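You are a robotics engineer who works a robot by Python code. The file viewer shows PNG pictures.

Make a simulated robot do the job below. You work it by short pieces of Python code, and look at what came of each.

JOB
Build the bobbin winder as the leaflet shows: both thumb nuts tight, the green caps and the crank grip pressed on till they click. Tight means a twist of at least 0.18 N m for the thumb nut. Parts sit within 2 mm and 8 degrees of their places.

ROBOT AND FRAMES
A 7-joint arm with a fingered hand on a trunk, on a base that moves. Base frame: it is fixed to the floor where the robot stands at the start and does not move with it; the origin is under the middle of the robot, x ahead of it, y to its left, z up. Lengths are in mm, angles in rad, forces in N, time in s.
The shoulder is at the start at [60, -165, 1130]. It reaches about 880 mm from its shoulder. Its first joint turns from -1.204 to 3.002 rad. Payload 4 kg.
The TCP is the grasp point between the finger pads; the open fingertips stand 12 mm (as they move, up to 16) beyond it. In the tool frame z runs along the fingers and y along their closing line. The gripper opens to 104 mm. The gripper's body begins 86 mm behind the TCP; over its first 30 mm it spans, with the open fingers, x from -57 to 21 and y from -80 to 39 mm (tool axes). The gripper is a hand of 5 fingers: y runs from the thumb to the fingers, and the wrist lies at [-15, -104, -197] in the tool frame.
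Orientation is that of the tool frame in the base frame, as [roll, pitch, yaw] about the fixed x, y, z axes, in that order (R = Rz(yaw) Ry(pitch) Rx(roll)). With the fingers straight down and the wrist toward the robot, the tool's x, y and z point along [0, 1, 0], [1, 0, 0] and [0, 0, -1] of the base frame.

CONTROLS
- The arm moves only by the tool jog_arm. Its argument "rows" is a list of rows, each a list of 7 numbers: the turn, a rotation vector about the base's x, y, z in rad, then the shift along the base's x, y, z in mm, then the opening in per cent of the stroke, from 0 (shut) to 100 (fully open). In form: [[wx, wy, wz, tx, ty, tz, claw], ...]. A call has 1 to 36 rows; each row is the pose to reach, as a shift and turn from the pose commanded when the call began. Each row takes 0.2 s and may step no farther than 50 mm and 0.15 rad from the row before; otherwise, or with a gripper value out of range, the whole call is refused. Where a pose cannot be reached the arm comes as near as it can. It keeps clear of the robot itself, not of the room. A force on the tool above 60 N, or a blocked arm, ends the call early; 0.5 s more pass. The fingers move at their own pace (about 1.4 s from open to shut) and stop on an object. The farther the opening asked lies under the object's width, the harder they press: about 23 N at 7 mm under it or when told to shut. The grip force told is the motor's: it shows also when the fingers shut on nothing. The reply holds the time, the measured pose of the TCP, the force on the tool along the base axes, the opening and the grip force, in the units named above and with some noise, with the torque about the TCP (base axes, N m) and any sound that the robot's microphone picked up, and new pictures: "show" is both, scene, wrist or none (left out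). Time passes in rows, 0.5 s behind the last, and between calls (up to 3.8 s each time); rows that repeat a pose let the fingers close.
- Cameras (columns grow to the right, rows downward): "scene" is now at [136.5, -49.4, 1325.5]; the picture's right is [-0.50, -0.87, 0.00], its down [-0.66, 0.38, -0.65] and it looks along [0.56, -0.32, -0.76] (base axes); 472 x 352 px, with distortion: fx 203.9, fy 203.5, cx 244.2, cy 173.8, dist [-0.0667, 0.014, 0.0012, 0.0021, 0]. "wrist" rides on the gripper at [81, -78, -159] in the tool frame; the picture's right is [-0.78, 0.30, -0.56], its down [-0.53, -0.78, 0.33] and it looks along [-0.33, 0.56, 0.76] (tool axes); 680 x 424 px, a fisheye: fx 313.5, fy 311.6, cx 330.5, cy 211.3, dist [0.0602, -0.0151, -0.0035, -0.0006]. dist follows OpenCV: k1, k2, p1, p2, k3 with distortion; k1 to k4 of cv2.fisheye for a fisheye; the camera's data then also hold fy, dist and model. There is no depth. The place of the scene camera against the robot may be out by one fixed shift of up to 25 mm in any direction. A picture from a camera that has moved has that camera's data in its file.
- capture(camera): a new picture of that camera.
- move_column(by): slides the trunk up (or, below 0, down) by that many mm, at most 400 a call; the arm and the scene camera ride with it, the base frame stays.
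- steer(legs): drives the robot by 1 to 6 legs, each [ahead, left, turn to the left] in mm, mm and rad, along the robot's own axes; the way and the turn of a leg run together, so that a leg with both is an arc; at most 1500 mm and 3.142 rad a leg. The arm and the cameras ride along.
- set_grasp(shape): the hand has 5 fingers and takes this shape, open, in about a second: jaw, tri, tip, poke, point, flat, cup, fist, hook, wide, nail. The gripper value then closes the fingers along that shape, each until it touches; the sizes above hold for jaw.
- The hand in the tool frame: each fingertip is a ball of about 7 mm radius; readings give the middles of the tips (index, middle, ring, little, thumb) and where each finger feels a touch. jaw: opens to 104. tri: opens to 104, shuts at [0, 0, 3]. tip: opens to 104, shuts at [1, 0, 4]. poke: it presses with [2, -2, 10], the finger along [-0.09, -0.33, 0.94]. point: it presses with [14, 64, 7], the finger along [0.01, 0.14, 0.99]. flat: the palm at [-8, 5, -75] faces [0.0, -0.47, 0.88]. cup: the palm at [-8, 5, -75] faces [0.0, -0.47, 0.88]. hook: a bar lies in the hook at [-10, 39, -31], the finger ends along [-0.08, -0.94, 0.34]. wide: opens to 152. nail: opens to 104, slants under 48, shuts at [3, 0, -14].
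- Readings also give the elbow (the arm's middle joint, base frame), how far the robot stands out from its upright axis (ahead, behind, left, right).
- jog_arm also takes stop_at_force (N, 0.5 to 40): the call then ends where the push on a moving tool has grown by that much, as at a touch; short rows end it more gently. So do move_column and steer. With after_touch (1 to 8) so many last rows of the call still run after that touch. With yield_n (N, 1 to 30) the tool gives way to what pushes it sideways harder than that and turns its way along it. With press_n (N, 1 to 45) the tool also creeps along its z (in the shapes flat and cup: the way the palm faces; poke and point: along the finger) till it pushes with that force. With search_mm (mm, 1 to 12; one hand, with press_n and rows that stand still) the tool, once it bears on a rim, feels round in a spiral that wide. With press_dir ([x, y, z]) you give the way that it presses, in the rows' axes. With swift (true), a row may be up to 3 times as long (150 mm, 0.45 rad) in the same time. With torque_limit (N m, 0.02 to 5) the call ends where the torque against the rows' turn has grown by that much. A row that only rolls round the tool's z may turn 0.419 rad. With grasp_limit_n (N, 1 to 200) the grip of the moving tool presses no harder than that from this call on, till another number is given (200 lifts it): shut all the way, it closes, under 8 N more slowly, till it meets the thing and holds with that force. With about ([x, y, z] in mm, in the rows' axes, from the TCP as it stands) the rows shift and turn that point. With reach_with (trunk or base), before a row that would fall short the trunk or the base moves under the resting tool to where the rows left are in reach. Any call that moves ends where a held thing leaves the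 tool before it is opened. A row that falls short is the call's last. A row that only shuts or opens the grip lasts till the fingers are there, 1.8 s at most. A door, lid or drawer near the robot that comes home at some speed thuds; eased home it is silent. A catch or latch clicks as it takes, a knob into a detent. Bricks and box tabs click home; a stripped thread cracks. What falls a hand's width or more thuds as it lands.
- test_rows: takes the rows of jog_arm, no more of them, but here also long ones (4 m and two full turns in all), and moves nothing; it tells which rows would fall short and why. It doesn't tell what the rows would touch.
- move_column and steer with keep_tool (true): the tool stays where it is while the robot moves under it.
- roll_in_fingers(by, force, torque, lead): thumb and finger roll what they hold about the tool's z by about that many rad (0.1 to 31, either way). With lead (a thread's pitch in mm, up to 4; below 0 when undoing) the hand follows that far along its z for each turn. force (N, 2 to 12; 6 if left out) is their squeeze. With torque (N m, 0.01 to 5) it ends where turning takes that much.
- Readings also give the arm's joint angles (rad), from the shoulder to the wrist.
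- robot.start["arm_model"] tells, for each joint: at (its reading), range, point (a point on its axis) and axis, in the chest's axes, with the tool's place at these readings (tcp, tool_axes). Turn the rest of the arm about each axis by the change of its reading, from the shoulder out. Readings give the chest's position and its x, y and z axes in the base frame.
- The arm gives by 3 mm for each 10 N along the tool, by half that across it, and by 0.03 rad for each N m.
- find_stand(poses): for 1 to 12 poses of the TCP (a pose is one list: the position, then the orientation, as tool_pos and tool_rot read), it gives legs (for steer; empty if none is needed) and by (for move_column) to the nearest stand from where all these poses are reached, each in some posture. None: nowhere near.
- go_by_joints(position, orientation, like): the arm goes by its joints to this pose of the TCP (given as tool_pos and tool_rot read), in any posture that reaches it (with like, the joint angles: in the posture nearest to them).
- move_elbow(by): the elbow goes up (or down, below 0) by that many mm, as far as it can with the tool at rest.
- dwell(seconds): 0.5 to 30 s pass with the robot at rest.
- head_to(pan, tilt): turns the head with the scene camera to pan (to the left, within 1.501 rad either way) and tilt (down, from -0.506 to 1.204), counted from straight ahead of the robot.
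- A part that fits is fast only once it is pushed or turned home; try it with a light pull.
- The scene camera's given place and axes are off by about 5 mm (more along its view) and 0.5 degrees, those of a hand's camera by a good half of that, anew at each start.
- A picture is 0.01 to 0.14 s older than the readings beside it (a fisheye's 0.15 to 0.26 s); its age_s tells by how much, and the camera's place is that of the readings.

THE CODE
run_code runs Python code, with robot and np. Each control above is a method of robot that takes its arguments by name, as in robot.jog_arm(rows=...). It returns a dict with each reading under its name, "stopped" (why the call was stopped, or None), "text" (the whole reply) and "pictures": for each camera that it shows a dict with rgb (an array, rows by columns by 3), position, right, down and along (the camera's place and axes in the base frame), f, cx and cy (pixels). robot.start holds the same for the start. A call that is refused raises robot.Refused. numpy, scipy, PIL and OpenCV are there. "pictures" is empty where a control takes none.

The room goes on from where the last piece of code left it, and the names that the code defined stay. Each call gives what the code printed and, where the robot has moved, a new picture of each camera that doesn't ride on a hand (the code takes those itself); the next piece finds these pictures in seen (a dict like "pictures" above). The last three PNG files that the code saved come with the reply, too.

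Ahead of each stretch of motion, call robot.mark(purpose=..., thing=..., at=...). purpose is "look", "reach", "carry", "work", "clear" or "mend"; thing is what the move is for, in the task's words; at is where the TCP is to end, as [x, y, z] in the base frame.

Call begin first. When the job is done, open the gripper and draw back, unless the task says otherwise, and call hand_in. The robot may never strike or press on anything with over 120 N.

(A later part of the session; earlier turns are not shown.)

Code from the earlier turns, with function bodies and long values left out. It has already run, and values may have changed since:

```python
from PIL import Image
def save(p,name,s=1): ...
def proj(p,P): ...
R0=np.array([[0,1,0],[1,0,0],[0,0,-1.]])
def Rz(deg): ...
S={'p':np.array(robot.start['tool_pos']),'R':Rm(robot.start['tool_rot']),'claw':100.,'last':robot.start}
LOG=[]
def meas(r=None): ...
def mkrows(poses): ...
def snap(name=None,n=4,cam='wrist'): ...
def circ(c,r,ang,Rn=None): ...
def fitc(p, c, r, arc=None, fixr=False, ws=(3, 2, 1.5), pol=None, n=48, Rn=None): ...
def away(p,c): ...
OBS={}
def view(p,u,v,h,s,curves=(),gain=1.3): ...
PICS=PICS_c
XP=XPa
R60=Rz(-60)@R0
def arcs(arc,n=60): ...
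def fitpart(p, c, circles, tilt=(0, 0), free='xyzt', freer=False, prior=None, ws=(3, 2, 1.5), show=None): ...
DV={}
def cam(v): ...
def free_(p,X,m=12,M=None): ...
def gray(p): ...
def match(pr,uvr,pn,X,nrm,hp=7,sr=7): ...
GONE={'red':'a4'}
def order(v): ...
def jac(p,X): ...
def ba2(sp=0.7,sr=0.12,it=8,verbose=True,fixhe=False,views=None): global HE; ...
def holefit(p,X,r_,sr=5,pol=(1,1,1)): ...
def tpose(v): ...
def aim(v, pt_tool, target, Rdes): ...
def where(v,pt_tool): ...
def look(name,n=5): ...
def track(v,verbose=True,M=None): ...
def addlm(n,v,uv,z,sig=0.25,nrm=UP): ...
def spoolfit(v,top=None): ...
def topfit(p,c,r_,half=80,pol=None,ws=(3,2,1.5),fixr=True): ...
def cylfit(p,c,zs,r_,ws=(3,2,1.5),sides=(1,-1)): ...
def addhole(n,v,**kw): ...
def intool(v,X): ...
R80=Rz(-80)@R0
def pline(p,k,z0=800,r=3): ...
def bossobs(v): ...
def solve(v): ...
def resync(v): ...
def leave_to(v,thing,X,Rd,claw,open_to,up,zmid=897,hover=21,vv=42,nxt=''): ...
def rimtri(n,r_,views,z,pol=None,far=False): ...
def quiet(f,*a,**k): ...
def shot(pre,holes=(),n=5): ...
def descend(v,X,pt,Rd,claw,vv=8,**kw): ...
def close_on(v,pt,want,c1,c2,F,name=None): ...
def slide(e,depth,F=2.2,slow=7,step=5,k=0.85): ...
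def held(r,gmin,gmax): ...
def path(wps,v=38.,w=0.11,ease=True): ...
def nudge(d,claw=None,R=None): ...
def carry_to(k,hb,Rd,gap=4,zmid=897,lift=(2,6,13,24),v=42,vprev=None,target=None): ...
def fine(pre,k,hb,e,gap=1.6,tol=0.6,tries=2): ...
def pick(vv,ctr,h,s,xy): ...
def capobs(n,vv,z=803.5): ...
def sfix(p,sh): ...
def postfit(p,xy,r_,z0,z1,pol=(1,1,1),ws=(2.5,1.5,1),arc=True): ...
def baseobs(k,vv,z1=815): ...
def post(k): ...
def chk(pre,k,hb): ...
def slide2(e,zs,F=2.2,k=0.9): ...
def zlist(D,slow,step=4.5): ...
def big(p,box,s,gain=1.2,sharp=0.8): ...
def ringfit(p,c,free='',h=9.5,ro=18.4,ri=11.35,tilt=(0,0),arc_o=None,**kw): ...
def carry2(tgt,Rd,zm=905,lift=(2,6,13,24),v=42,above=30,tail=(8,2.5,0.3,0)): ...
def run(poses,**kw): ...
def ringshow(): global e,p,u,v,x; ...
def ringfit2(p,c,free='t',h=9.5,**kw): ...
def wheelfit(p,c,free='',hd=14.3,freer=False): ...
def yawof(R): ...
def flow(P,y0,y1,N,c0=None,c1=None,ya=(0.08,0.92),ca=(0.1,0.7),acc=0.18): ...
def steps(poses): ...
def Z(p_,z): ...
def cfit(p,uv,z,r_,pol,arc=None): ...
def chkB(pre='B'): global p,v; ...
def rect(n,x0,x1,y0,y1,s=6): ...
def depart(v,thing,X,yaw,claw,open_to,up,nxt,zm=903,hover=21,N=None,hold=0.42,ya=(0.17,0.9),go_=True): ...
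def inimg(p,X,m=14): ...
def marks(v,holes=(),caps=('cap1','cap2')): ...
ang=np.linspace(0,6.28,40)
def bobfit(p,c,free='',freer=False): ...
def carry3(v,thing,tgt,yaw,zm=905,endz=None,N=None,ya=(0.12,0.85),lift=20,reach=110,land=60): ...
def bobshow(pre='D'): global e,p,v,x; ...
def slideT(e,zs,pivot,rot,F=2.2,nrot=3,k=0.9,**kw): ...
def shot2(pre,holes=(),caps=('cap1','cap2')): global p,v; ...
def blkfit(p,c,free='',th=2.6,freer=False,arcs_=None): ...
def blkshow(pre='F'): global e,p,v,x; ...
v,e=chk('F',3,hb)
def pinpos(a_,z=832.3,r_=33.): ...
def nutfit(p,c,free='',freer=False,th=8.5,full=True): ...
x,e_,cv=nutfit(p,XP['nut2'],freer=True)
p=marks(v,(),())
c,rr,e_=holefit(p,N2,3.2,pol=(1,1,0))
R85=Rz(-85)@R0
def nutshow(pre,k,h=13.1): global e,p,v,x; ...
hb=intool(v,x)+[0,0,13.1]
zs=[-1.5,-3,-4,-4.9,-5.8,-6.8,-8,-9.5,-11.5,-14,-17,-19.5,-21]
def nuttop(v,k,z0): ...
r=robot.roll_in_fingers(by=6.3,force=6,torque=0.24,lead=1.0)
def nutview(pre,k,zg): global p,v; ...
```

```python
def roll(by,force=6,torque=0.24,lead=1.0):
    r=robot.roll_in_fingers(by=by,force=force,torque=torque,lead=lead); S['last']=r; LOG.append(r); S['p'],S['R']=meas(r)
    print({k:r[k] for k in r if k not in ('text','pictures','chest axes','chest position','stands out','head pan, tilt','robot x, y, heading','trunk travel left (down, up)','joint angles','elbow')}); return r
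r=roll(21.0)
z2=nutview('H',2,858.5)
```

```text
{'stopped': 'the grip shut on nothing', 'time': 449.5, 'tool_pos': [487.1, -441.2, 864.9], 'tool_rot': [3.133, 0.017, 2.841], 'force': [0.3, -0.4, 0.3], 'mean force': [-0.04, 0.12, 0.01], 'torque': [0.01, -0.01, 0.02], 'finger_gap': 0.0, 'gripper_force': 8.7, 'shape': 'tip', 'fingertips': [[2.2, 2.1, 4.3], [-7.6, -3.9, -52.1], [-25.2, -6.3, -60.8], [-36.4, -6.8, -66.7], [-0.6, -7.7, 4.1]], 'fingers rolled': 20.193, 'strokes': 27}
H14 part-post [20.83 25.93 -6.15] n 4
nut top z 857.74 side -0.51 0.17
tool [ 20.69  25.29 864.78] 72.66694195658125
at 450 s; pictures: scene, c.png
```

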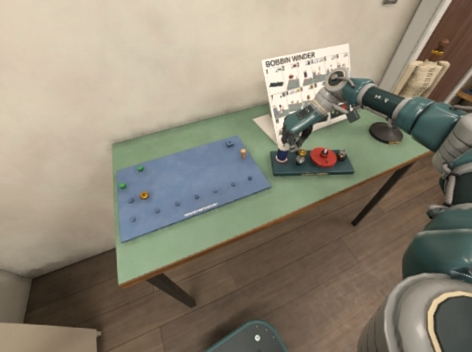

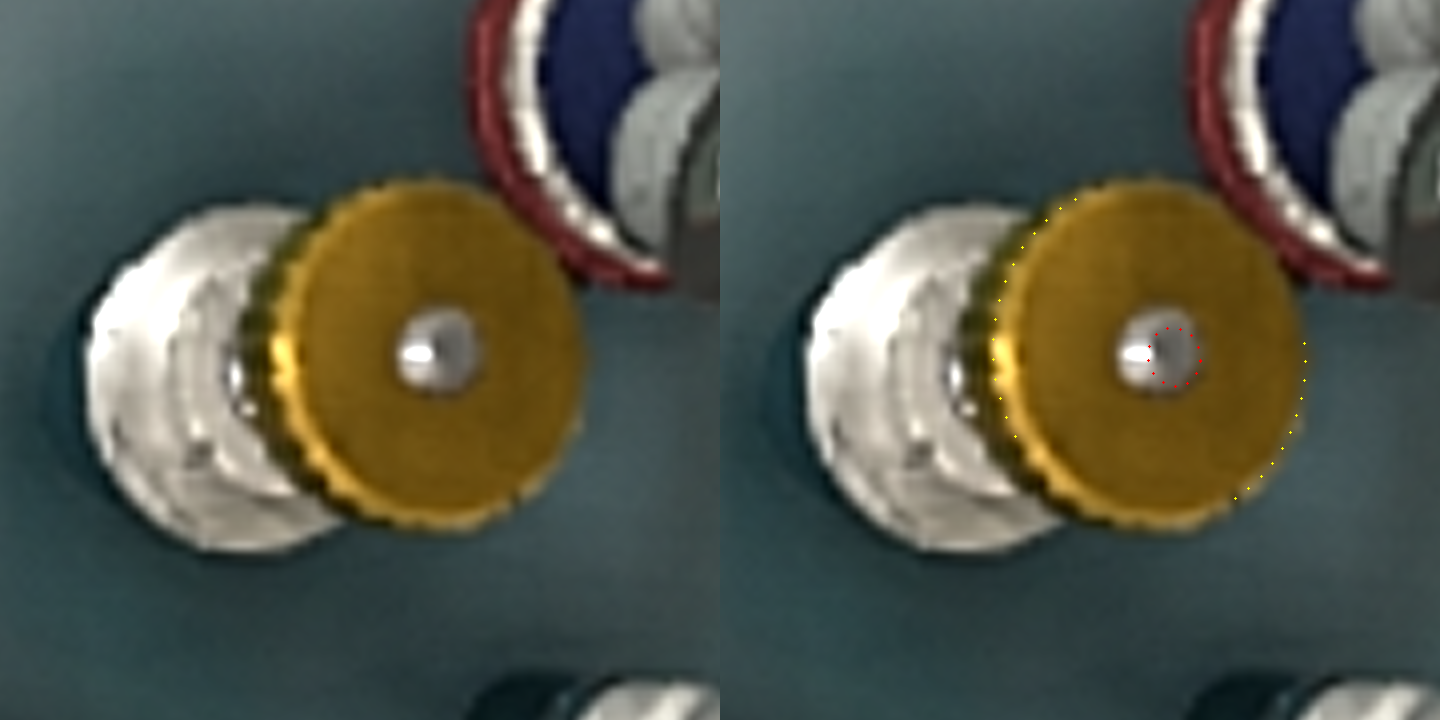

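```python
print(r['text'])
Image.fromarray(big(PICS[v],(0,0,680,424),2,1.3)).save('w.png')
sc=snap('sc4',8,'scene'); Image.fromarray(big(sc,(230,20,472,220),6,1.1)).save('s.png')
print([(n,np.round(OBS[n][v]-proj(p,XP[n])[0],1).tolist()) for n in OBS if v in OBS[n]],DV[v])
```

```text
time: 449.5
tool_pos: [487.1, -441.2, 864.9]
tool_rot: [3.133, 0.017, 2.841]
force: [0.3, -0.4, 0.3]
mean force: [-0.04, 0.12, 0.01]
torque: [0.01, -0.01, 0.02]
finger_gap: 0.0
gripper_force: 8.7
shape: tip
fingertips: [[2.2, 2.1, 4.3], [-7.6, -3.9, -52.1], [-25.2, -6.3, -60.8], [-36.4, -6.8, -66.7], [-0.6, -7.7, 4.1]]
joint angles: [1.306, 1.353, -1.435, 1.264, -0.935, 1.323, 1.642]
elbow: [148.2, -494.5, 1106.6]
trunk travel left (down, up): [-624.0, 286.0]
robot x, y, heading: [0.6, -0.4, -0.003]
stands out: [551.0, 240.0, 240.0, 606.0]
chest position: [2.5, -4.7, 1130.4]
chest axes: [[1.0, 0.0, -0.0019], [0.0, 1.0, 0.0043], [0.0019, -0.0043, 1.0]]
head pan, tilt: [-0.522, 0.867]
fingers rolled: 20.193
strokes: 27
stopped: the grip shut on nothing
[('lf4', [-0.2, -0.1]), ('lf5', [-0.3, -0.0]), ('lf35', [0.1, 0.0]), ('lf43', [0.4, 0.1])] [ 0.38 -0.57 -0.18  0.   -0.   -0.  ]
at 450 s; pictures: w.png, s.png
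```

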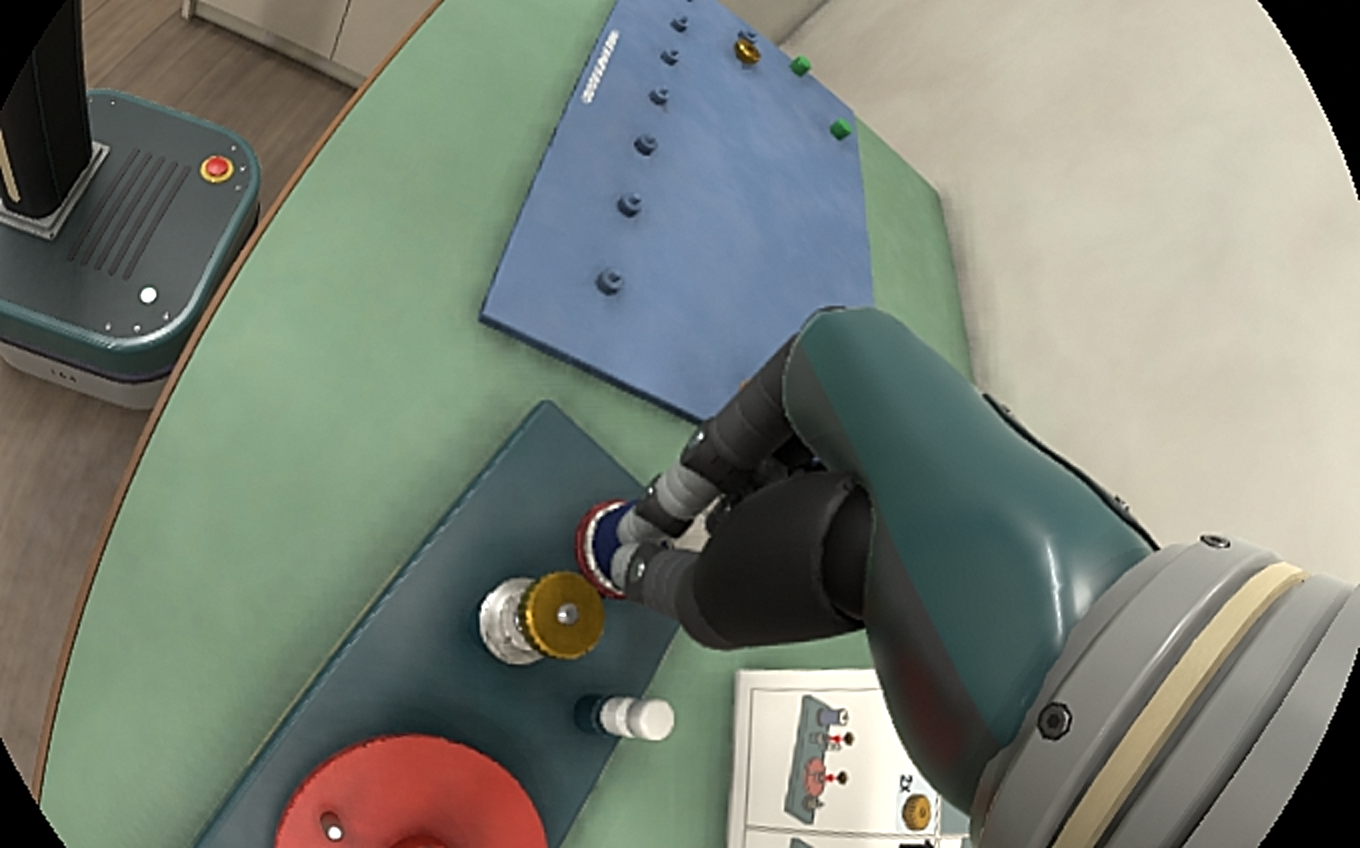

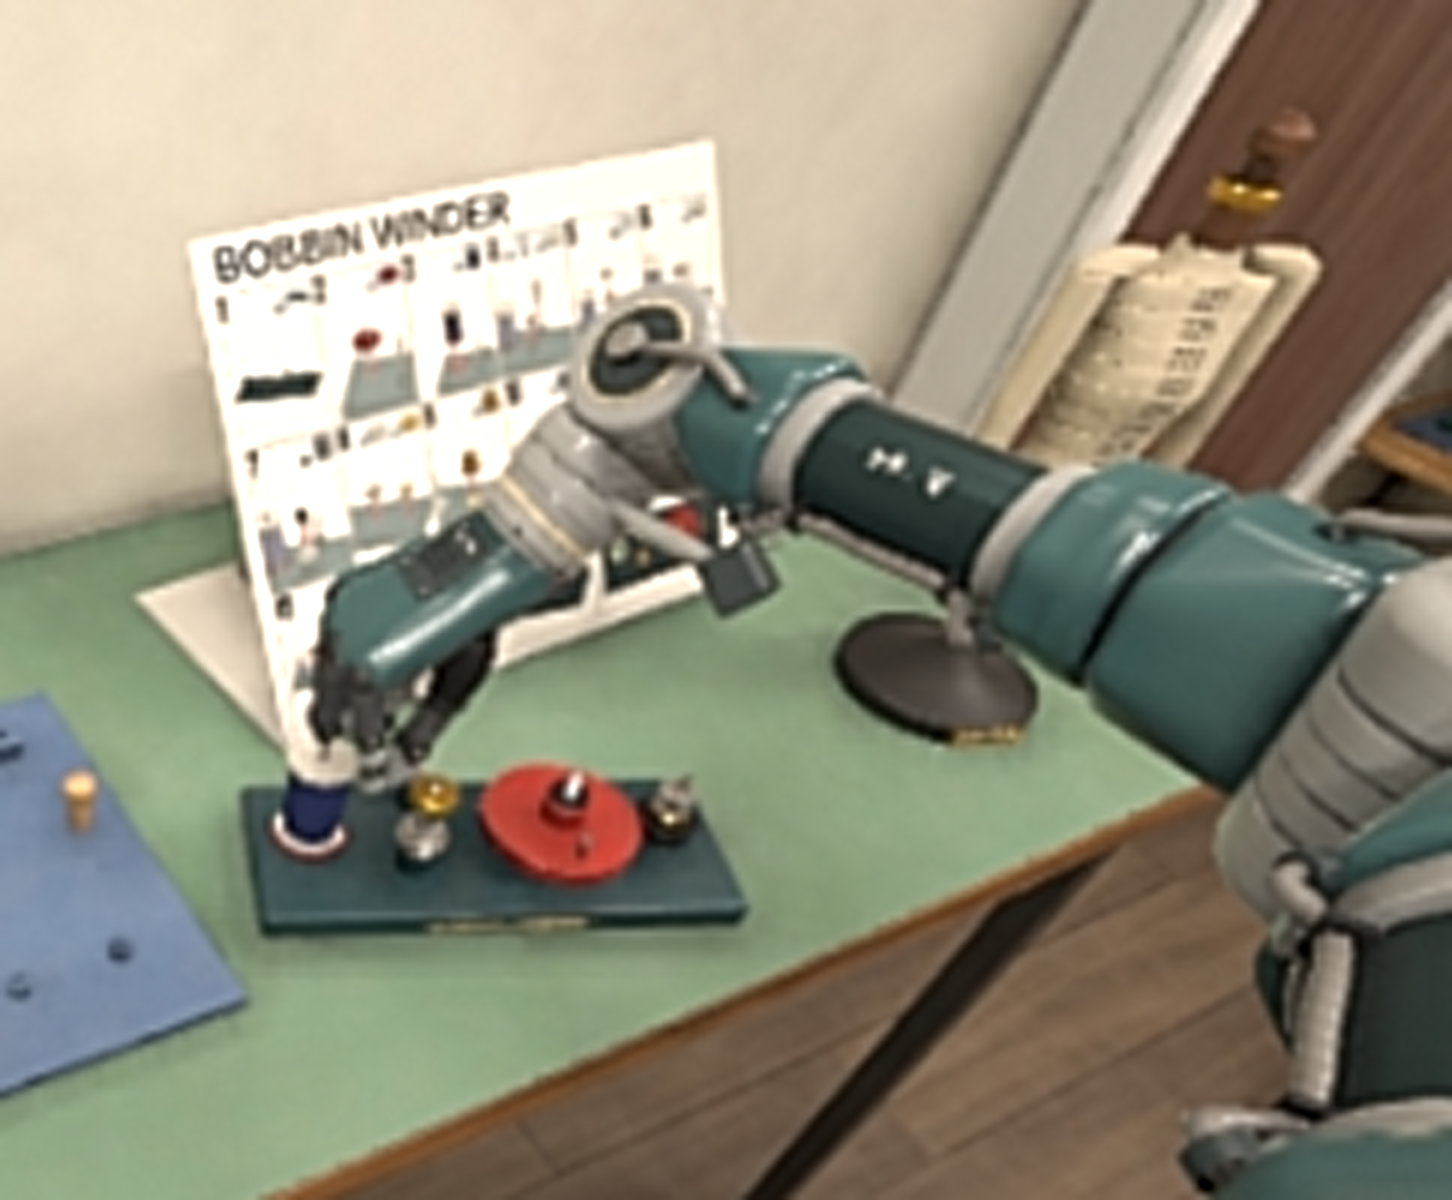

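```python
_mk=mkrows if '_mk' not in globals() else _mk
def mkrows(poses):
    rows=[list(r_) for r_ in _mk(poses)]; prev=np.zeros(3)
    for r_ in rows:
        w=np.array(r_[:3]); th=np.linalg.norm(w)
        if th>1e-6:
            w2=w*(th-2*np.pi)/th
            if np.linalg.norm(w2-prev)<np.linalg.norm(w-prev): w=w2
        r_[:3]=[float(a) for a in w]; prev=w
    return rows
# check the plate and the parts on it against the map
p=cam(v); cvs=[(proj(p,circ([508.9,-496.6,846.5],6.7,ang)),'red'),(proj(p,circ([*post(3)[:2],817.1],45,np.linspace(0,6.28,90))),'cyan'),(proj(p,np.array([pinpos(a_) for a_ in (144,152,160)])),'cyan'),(proj(p,circ([*post(1)[:2],802.5],21,ang)),'yellow'),(proj(p,XP['plnl']),'yellow')]
Image.fromarray(view(p,250,310,120,4,cvs,gain=1.4)).save('c.png')
resync(v); P0=S['p'].copy(); tgt=XP['nut1']+[0,0,21]; dn=(tgt-P0)*[1,1,0]; Lh=np.linalg.norm(dn); dn/=Lh
y0=yawof(S['R'])-360
poses=flow([P0,P0+[0,0,16],P0+[0,0,30]+dn*1,Z(P0+dn*35,908),Z(P0+dn*170,905),Z(tgt-dn*35,tgt[2]+25),tgt+[0,0,7]-dn*3,tgt],y0,-60,35,c0=0.,c1=40.,ya=(0.12,0.97),ca=(0.3,0.8),acc=0.42); poses.append(poses[-1])
print(steps(poses)); print(np.round([np.r_[p_[0],yawof(p_[1])] for p_ in poses],0)); print(robot.test_rows(rows=mkrows(poses))['text'])
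```

```text
(np.float64(26.585150232229697), np.float64(0.14818712834678072))
[[ 488. -442.  866.   73.]
 [ 488. -442.  868.   73.]
 [ 488. -442.  873.   73.]
 [ 488. -442.  879.   73.]
 [ 488. -442.  888.   74.]
 [ 489. -440.  896.   77.]
 [ 490. -433.  902.   84.]
 [ 494. -418.  907.   92.]
 [ 498. -403.  908.  101.]
 [ 502. -387.  908.  109.]
 [ 506. -369.  908.  118.]
 [ 511. -349.  907.  126.]
 [ 517. -327.  907.  135.]
 [ 523. -303.  906.  143.]
 [ 529. -278.  905.  152.]
 [ 535. -253.  904.  160.]
 [ 541. -228.  901.  169.]
 [ 548. -202.  898.  177.]
 [ 554. -177.  894. -174.]
 [ 560. -151.  890. -166.]
 [ 567. -127.  885. -157.]
 [ 572. -104.  879. -149.]
 [ 577.  -83.  874. -140.]
 [ 582.  -63.  868. -132.]
 [ 587.  -46.  863. -123.]
 [ 590.  -31.  858. -115.]
 [ 594.  -17.  854. -106.]
 [ 597.   -5.  849.  -98.]
 [ 599.    6.  845.  -89.]
 [ 602.   15.  841.  -81.]
 [ 603.   21.  836.  -72.]
 [ 604.   25.  832.  -65.]
 [ 605.   27.  828.  -61.]
 [ 605.   28.  826.  -60.]
 [ 605.   28.  825.  -60.]
 [ 605.   28.  825.  -60.]]
every row is in reach
fingertips at the last pose, as now bent (base frame): [[607.0, 26.0, 821.0], [595.0, 28.0, 873.0], [578.0, 22.0, 881.0], [568.0, 16.0, 887.0], [599.0, 34.0, 822.0]]
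at 450 s; pictures: scene, c.png
```

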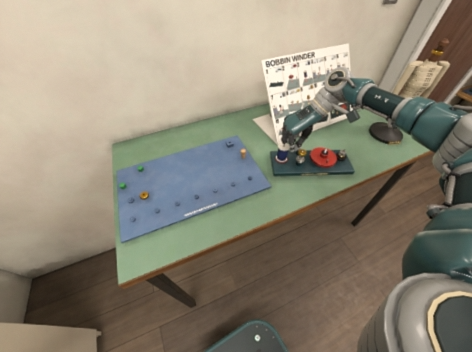

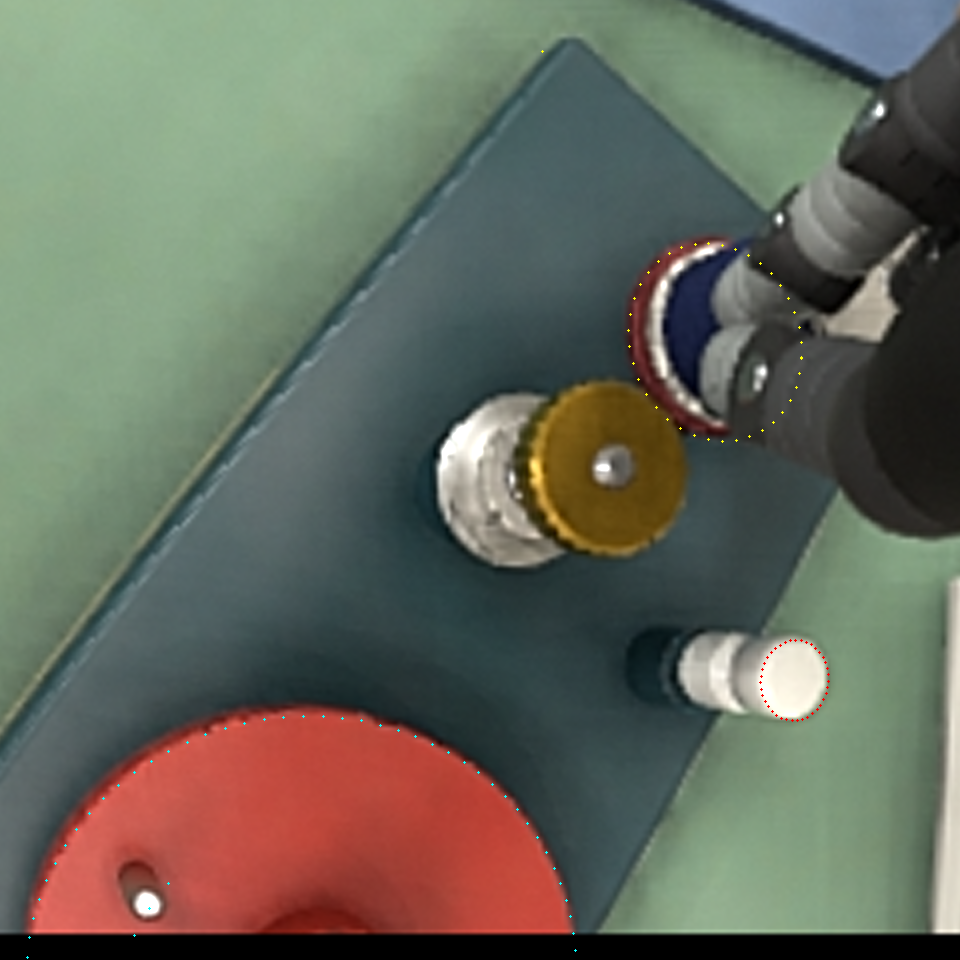

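```python
robot.mark(purpose='reach',thing='second brass thumb nut',at=[605.0,28.0,801.5])
r=run(poses); print(r['joint angles'],r['fingertips'])
shot2('I',('nut1',)); print(intool(v,XP['nut1']))
u=proj(p,XP['nut1'])[0]; Image.fromarray(view(p,u[0],u[1],45,10,[(proj(p,circ(XP['nut1'],12.5,ang)),'cyan')],gain=1.6)).save('c.png'); save(PICS[v],'w.png',2)
```

```text
t=457.5 pos=[604.   28.6 825.4] cmd-err=[-0.93  0.7   0.68] rotErr=[0.43 0.25 0.08] F=[0.1, 0.2, 0.4] T=[0.05, 0.01, 0.02] gap=42.4 gf=0.1 stop=None | joints allow a turn about the tool's z of: [1.047, -1.745]
[1.606, 0.028, -1.991, 1.239, -1.892, 1.602, -0.836] [[0.0, 27.9, 3.7], [-8.6, -3.7, -47.7], [-25.7, -7.3, -55.1], [-35.8, -7.6, -62.1], [0.6, -29.4, 3.3]]
hole nut1 I11 [605.59  27.92 803.72] 3.2 0.06 True
cap1 I11 [ 0.7  -0.26  0.  ] 0.08
cap2 I11 [ 0.34 -0.14  0.  ] 0.09
[('nut1', [-0.0, -0.1]), ('cap1', [-0.0, -0.1]), ('matfr', [0.5, 0.3]), ('standb', [-0.2, 0.9]), ('cap2', [-0.1, 0.1])] [603.21  28.71 825.39] [-0.7   0.29  0.25]
[ 1.13  1.76 21.54]
at 458 s; pictures: scene, c.png, w.png
```

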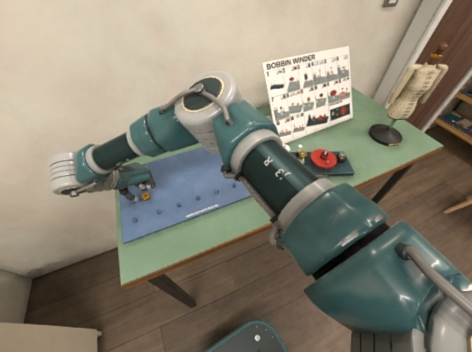

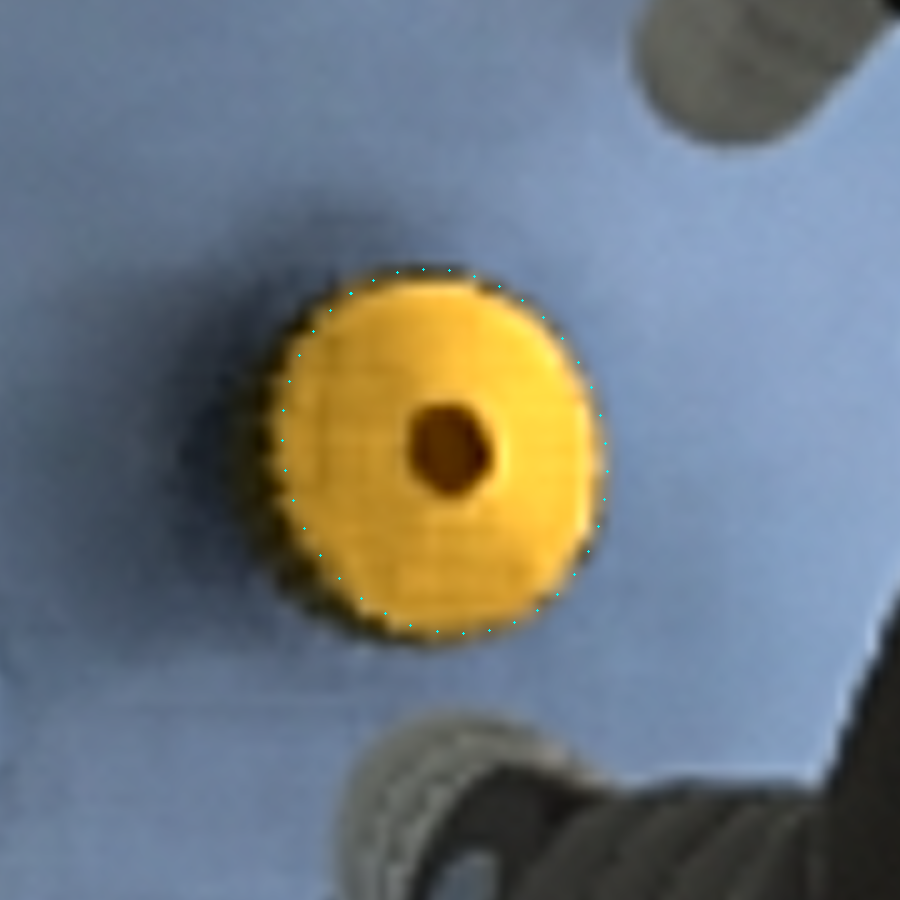

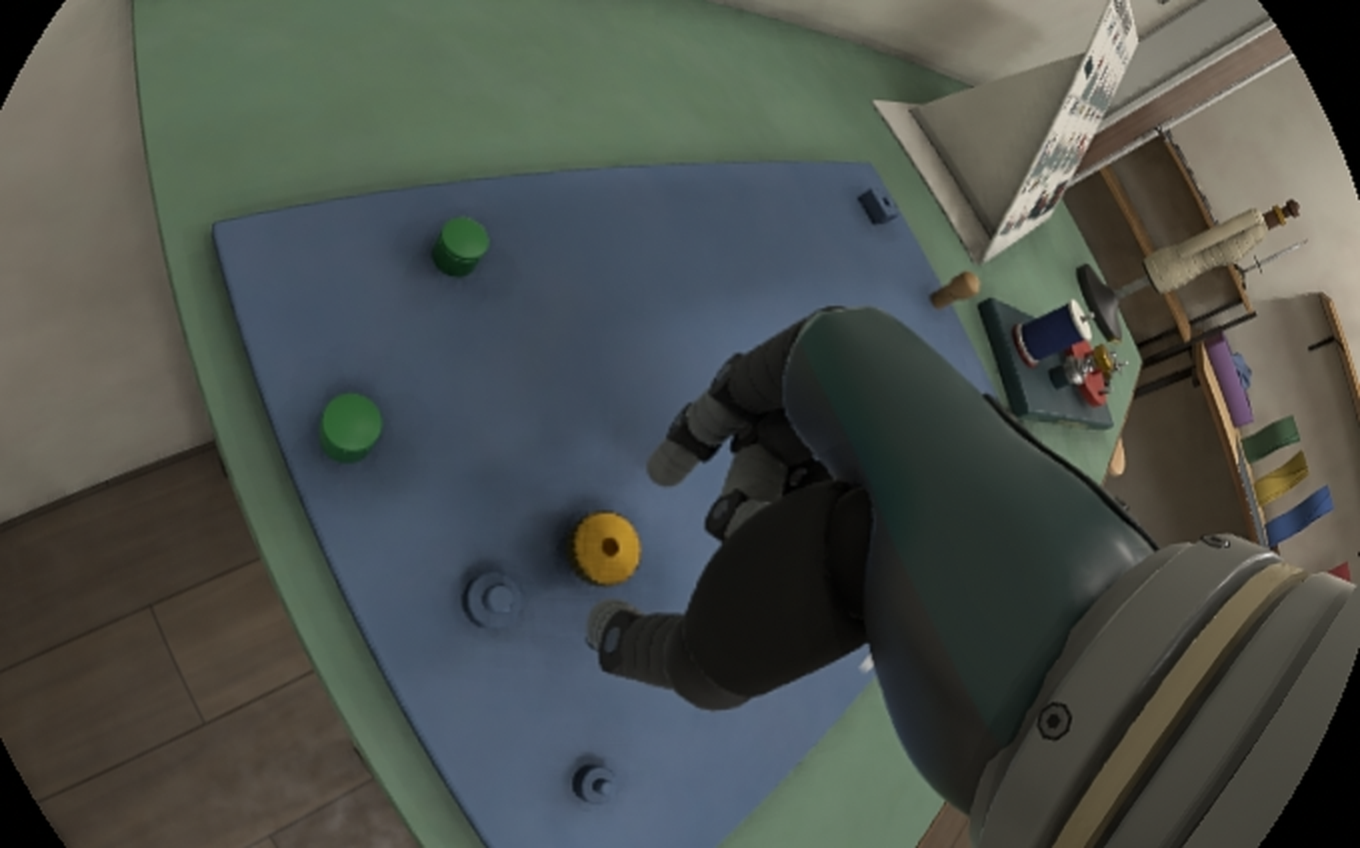

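```python
r=descend(v,XP['nut1'],[0.5,0.4,-2.2],R60,33.,vv=7,stop_at_force=3.0)
shot2('I',('nut1',)); print(intool(v,XP['nut1']),r['fingertips'])
N1=XP['nut1'].copy(); pt=intool(v,N1)
if np.abs(pt-[0.4,0.3,-2.2]).max()<2.5:
    r=close_on(v,pt,np.array([0.4,0.3,-2.2]),29,10,8.0); print(r.get('touch'))
    GONE['nut1']='I13'; shot2('I',()); OBS['nut1'].pop(v,None); p=marks(v,(),())
    c,rr,e_=holefit(p,N1,3.2,pol=(1,1,0)); print(c-N1,rr,e_,intool(v,c),r['fingertips'])
u=proj(p,N1)[0]; Image.fromarray(view(p,u[0],u[1],45,10,[(proj(p,circ(N1,12.5,ang)),'cyan')],gain=1.6)).save('c.png')
```

```text
t=459.2 pos=[604.3  29.2 801.5] cmd-err=[-1.77  2.01  0.53] rotErr=[0.2  0.35 0.42] F=[-0.3, 0.6, 0.0] T=[-0.01, 0.02, -0.01] gap=34.5 gf=0.1 stop=None | joints allow a turn about the tool's z of: [0.873, -1.745]
hole nut1 I12 [604.6   28.38 803.84] 3.26 0.11 True
cap1 I12 [-0.47  0.4   0.  ] 0.1
cap2 I12 [-0.44  0.6   0.  ] 0.12
[('nut1', [0.0, -0.0]), ('cap1', [0.1, 0.1]), ('matfr', [0.3, -0.2]), ('standb', [-0.1, 0.6]), ('cap2', [-0.2, -0.1])] [604.55  28.52 801.12] [ 0.23 -0.31  0.09]
[ 0.05  0.74 -2.71] [[0.0, 24.2, 4.2], [-8.6, -4.5, -47.9], [-24.7, -7.5, -54.1], [-35.8, -7.6, -62.1], [-0.4, -24.6, 2.9]]
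t=460.8 pos=[603.9  27.  803. ] cmd-err=[-2.1   0.37  1.52] rotErr=[0.2  0.35 0.42] F=[-0.2, 0.7, 0.2] T=[-0.02, -0.01, 0.03] gap=24.2 gf=8.3 stop=None | mean force: [0.13, 0.07, 0.3] | touch: [[0.5, 12.6, 2.8], -, -, -, [1.1, -12.3, 2.2]] | joints allow a turn about the tool's z of: [0.873, -1.745]
[[1.0, 17.6, 2.3], [-8.9, -4.4, -55.3], [-24.7, -7.1, -62.3], [-35.6, -7.0, -66.9], [0.2, -16.8, 2.0]]
[[0.5, 12.6, 2.8], None, None, None, [1.1, -12.3, 2.2]]
cap1 I13 [-0.46 -1.23  0.  ] 0.13
cap2 I13 [-0.12 -1.67  0.  ] 0.08
[('cap1', [0.1, 0.1]), ('matfr', [0.3, -0.0]), ('standb', [-0.3, 0.6]), ('cap2', [0.0, -0.2])] [603.95  27.73 801.75] [ 0.39  0.73 -0.52]
[('cap1', [0.1, 0.1]), ('matfr', [0.3, -0.0]), ('standb', [-0.3, 0.6]), ('cap2', [0.0, -0.2])] [603.95  27.73 801.75] [ 0.39  0.73 -0.52]
[ 0.29 -0.73  0.  ] 3.264200551697108 0.17676683620529993 [ 0.86  1.14 -2.08] [[1.0, 17.6, 2.3], [-8.9, -4.4, -55.3], [-24.7, -7.1, -62.3], [-35.6, -7.0, -66.9], [0.2, -16.8, 2.0]]
at 461 s; pictures: scene, c.png
```

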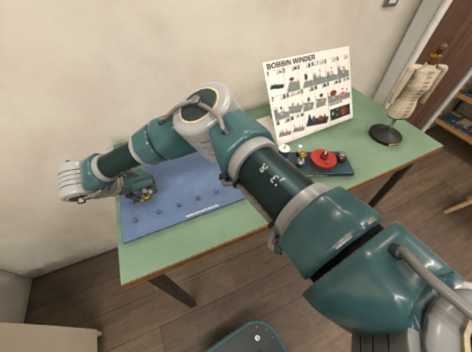

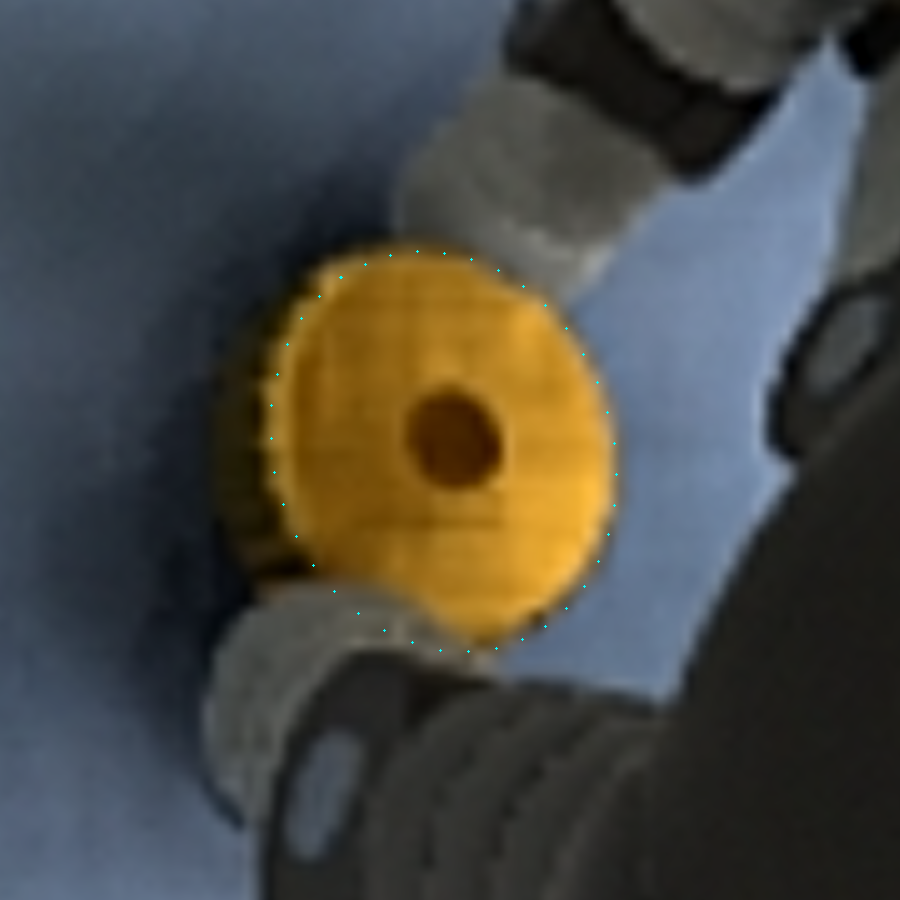

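```python
hb=intool(v,c)+[0,0,13.1]
r=carry3(v,'second brass thumb nut',post(3)+[0,0,4.5]-R80@hb,-80,zm=897,endz=849.0,land=60); print(r['fingertips'])
nutshow('J',3); save(PICS[v],'w.png',2)
print([(n,np.round(OBS[n][v]-proj(p,XP[n])[0],1).tolist()) for n in OBS if v in OBS[n] and not n.startswith('lf')])
```

```text
27 (np.float64(36.19384043550095), np.float64(0.020677770641265386))
t=466.6 pos=[ 442.4 -554.6  863.7] cmd-err=[ 1.06 -1.62 -0.56] rotErr=[-0.34  0.06 -0.49] F=[0.2, 0.4, -0.8] T=[0.0, 0.01, 0.01] gap=21.2 gf=7.4 stop=None | touch: [[0.5, 12.4, 3.6], -, -, -, [1.1, -12.1, 3.4]] | joints allow a turn about the tool's z of: [4.887, -1.222]
[[1.1, 17.6, 4.1], [-9.0, -1.4, -58.9], [-25.0, -3.8, -65.4], [-37.0, -4.9, -69.9], [-0.3, -16.7, 2.6]]
J11 part-post [ 0.02 -2.16  4.09] n 30
top-post [ 0.36 -1.55 17.19] 3.16 0.1 [ 1.26  0.66 -2.08]
[('sock', [-0.2, 0.2]), ('plfl', [-0.1, 0.1]), ('dum1', [0.0, -0.1])]
at 467 s; pictures: scene, c.png, w.png
```

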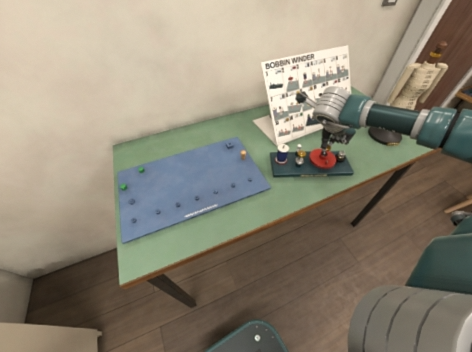

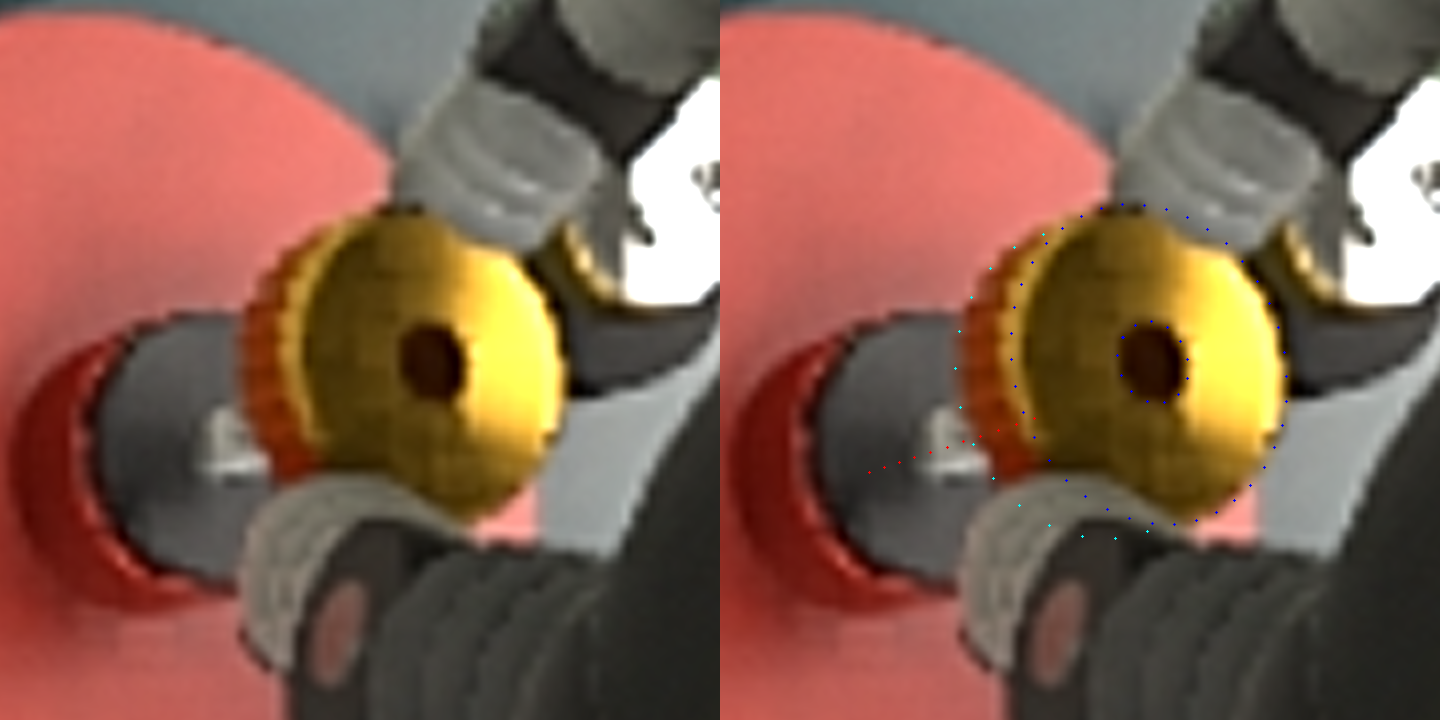

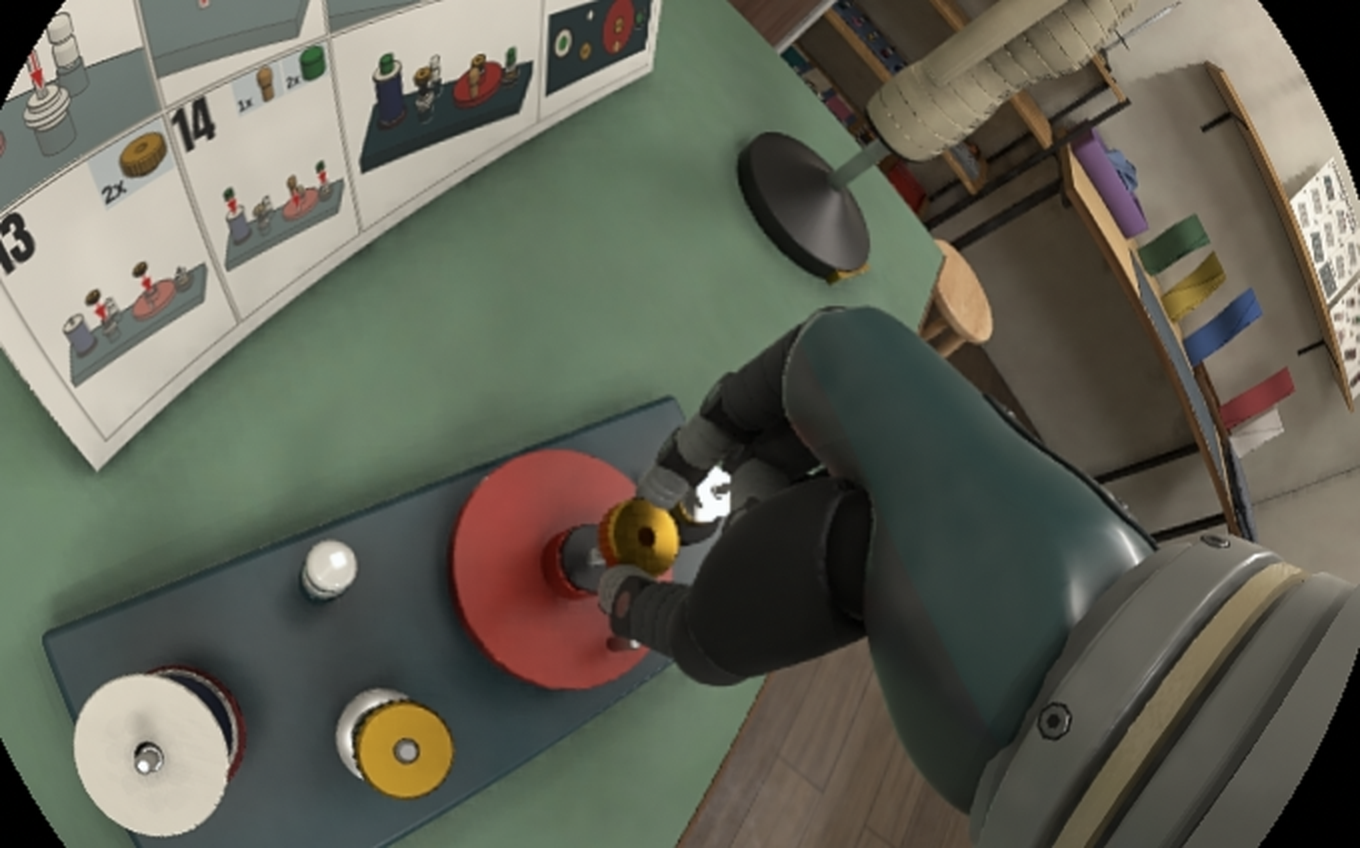

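```python
zs=[-0.6,-1.6,-2.8,-3.8,-4.8,-5.8,-7,-8.5,-10.5,-12.5,-14,-15.2,-16.4,-17.5]
r=slide2(np.array([0.15,-1.9]),zs,F=2.2,k=0.92); print(r.get('touch')); z0=nutview('J',3,850.7)
```

```text
t=469.9 pos=[ 442.7 -552.9  849.4] cmd-err=[0. 0. 0.] rotErr=[0. 0. 0.] F=[-1.3, -1.1, 0.7] T=[-0.01, 0.0, 0.0] gap=21.6 gf=7.5 stop=stopped in row 13: the force on the tool changed by as much as was asked; the commanded pose now lies on the row's line, as far along as the tool got | touch: [[-0.1, 12.4, 4.5], -, -, -, [0.9, -11.9, 3.2]] | joints allow a turn about the tool's z of: [4.887, -1.222] | stopped in row 13: the force on the tool changed by as much as was asked; the commanded pose now lies on the row's line, as far along as the tool got
[[0.0, 17.4, 3.5], [-9.0, -1.4, -58.9], [-25.0, -3.8, -65.4], [-37.0, -4.9, -69.9], [-0.3, -16.7, 2.6]]
[[-0.1, 12.4, 4.5], None, None, None, [0.9, -11.9, 3.2]]
J12 part-post [ 0.44 -0.08 -9.92] n 28
nut top z 851.03 side -0.28 0.14
tool [ -0.59   0.97 849.76] -80.41841779271681
at 470 s; pictures: scene, c.png
```

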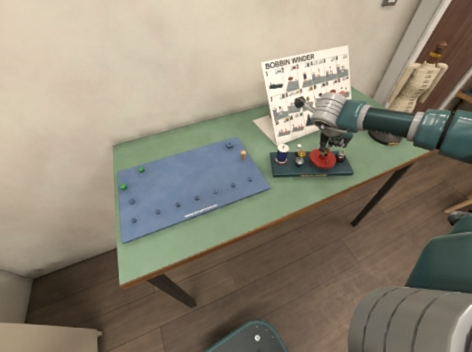

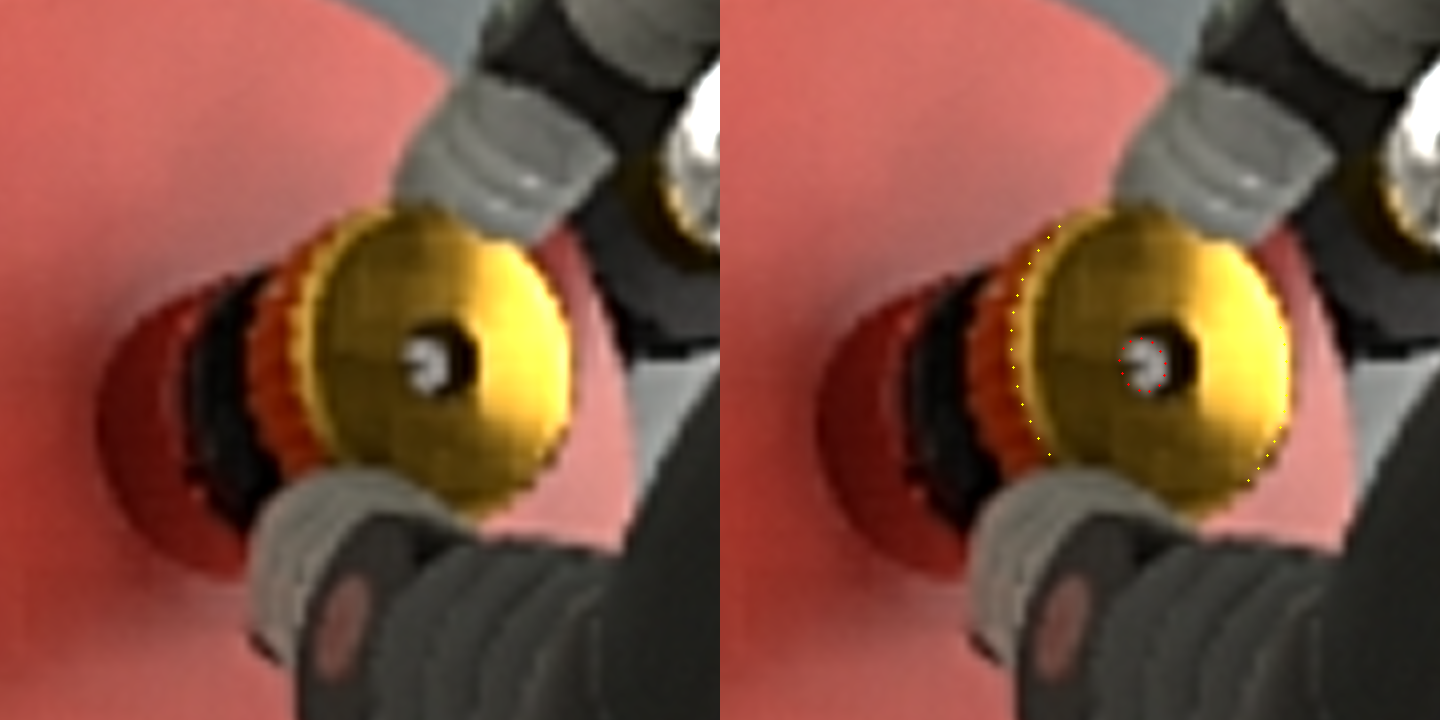

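```python
robot.mark(purpose='work',thing='brass thumb nut on the wheel axle',at=[442.5,-553.0,845.5])
def roll(by,force=6,lead=1.0,**kw):
    r=robot.roll_in_fingers(by=by,force=force,lead=lead,**kw); S['last']=r; LOG.append(r); S['p'],S['R']=meas(r)
    print({k:r[k] for k in r if k not in ('text','pictures','chest axes','chest position','stands out','head pan, tilt','robot x, y, heading','trunk travel left (down, up)','joint angles','elbow')}); return r
r=roll(20.5)
z1=nutview('J',3,847.7)
c,rr,e_=fitc(p,np.r_[post(2)[:2],858.],12.3,fixr=True,ws=(3,2,1.5),pol=(-1,-1,1)); print('nut on post 2',c-np.r_[post(2)[:2],0],e_); print(nuttop(v,2,858.)[0],p['position'])
```

```text
{'stopped': None, 'time': 523.3, 'tool_pos': [442.2, -551.7, 847.4], 'tool_rot': [3.136, 0.002, 0.166], 'force': [-0.1, -0.1, -0.1], 'torque': [-0.01, 0.0, -0.03], 'finger_gap': 29.0, 'gripper_force': 0.0, 'shape': 'tip', 'fingertips': [[6.6, 20.3, 3.7], [-9.2, -2.4, -52.5], [-25.2, -6.0, -58.9], [-36.9, -6.9, -63.9], [-7.1, -20.7, 3.5]], 'fingers rolled': 20.455, 'strokes': 27}
J13 part-post [ -0.02   0.89 -12.67] n 26
nut top z 847.35 side -0.08 0.12
tool [ -1.05   1.93 847.01] -80.43742707171246
nut on post 2 [ -0.24   0.36 858.  ] 0.2780707918070654
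nut top z 859.84 side 0.32 0.21
859.8391048653839 [ 507.91 -463.97 1007.01]
at 523 s; pictures: scene, c.png
```

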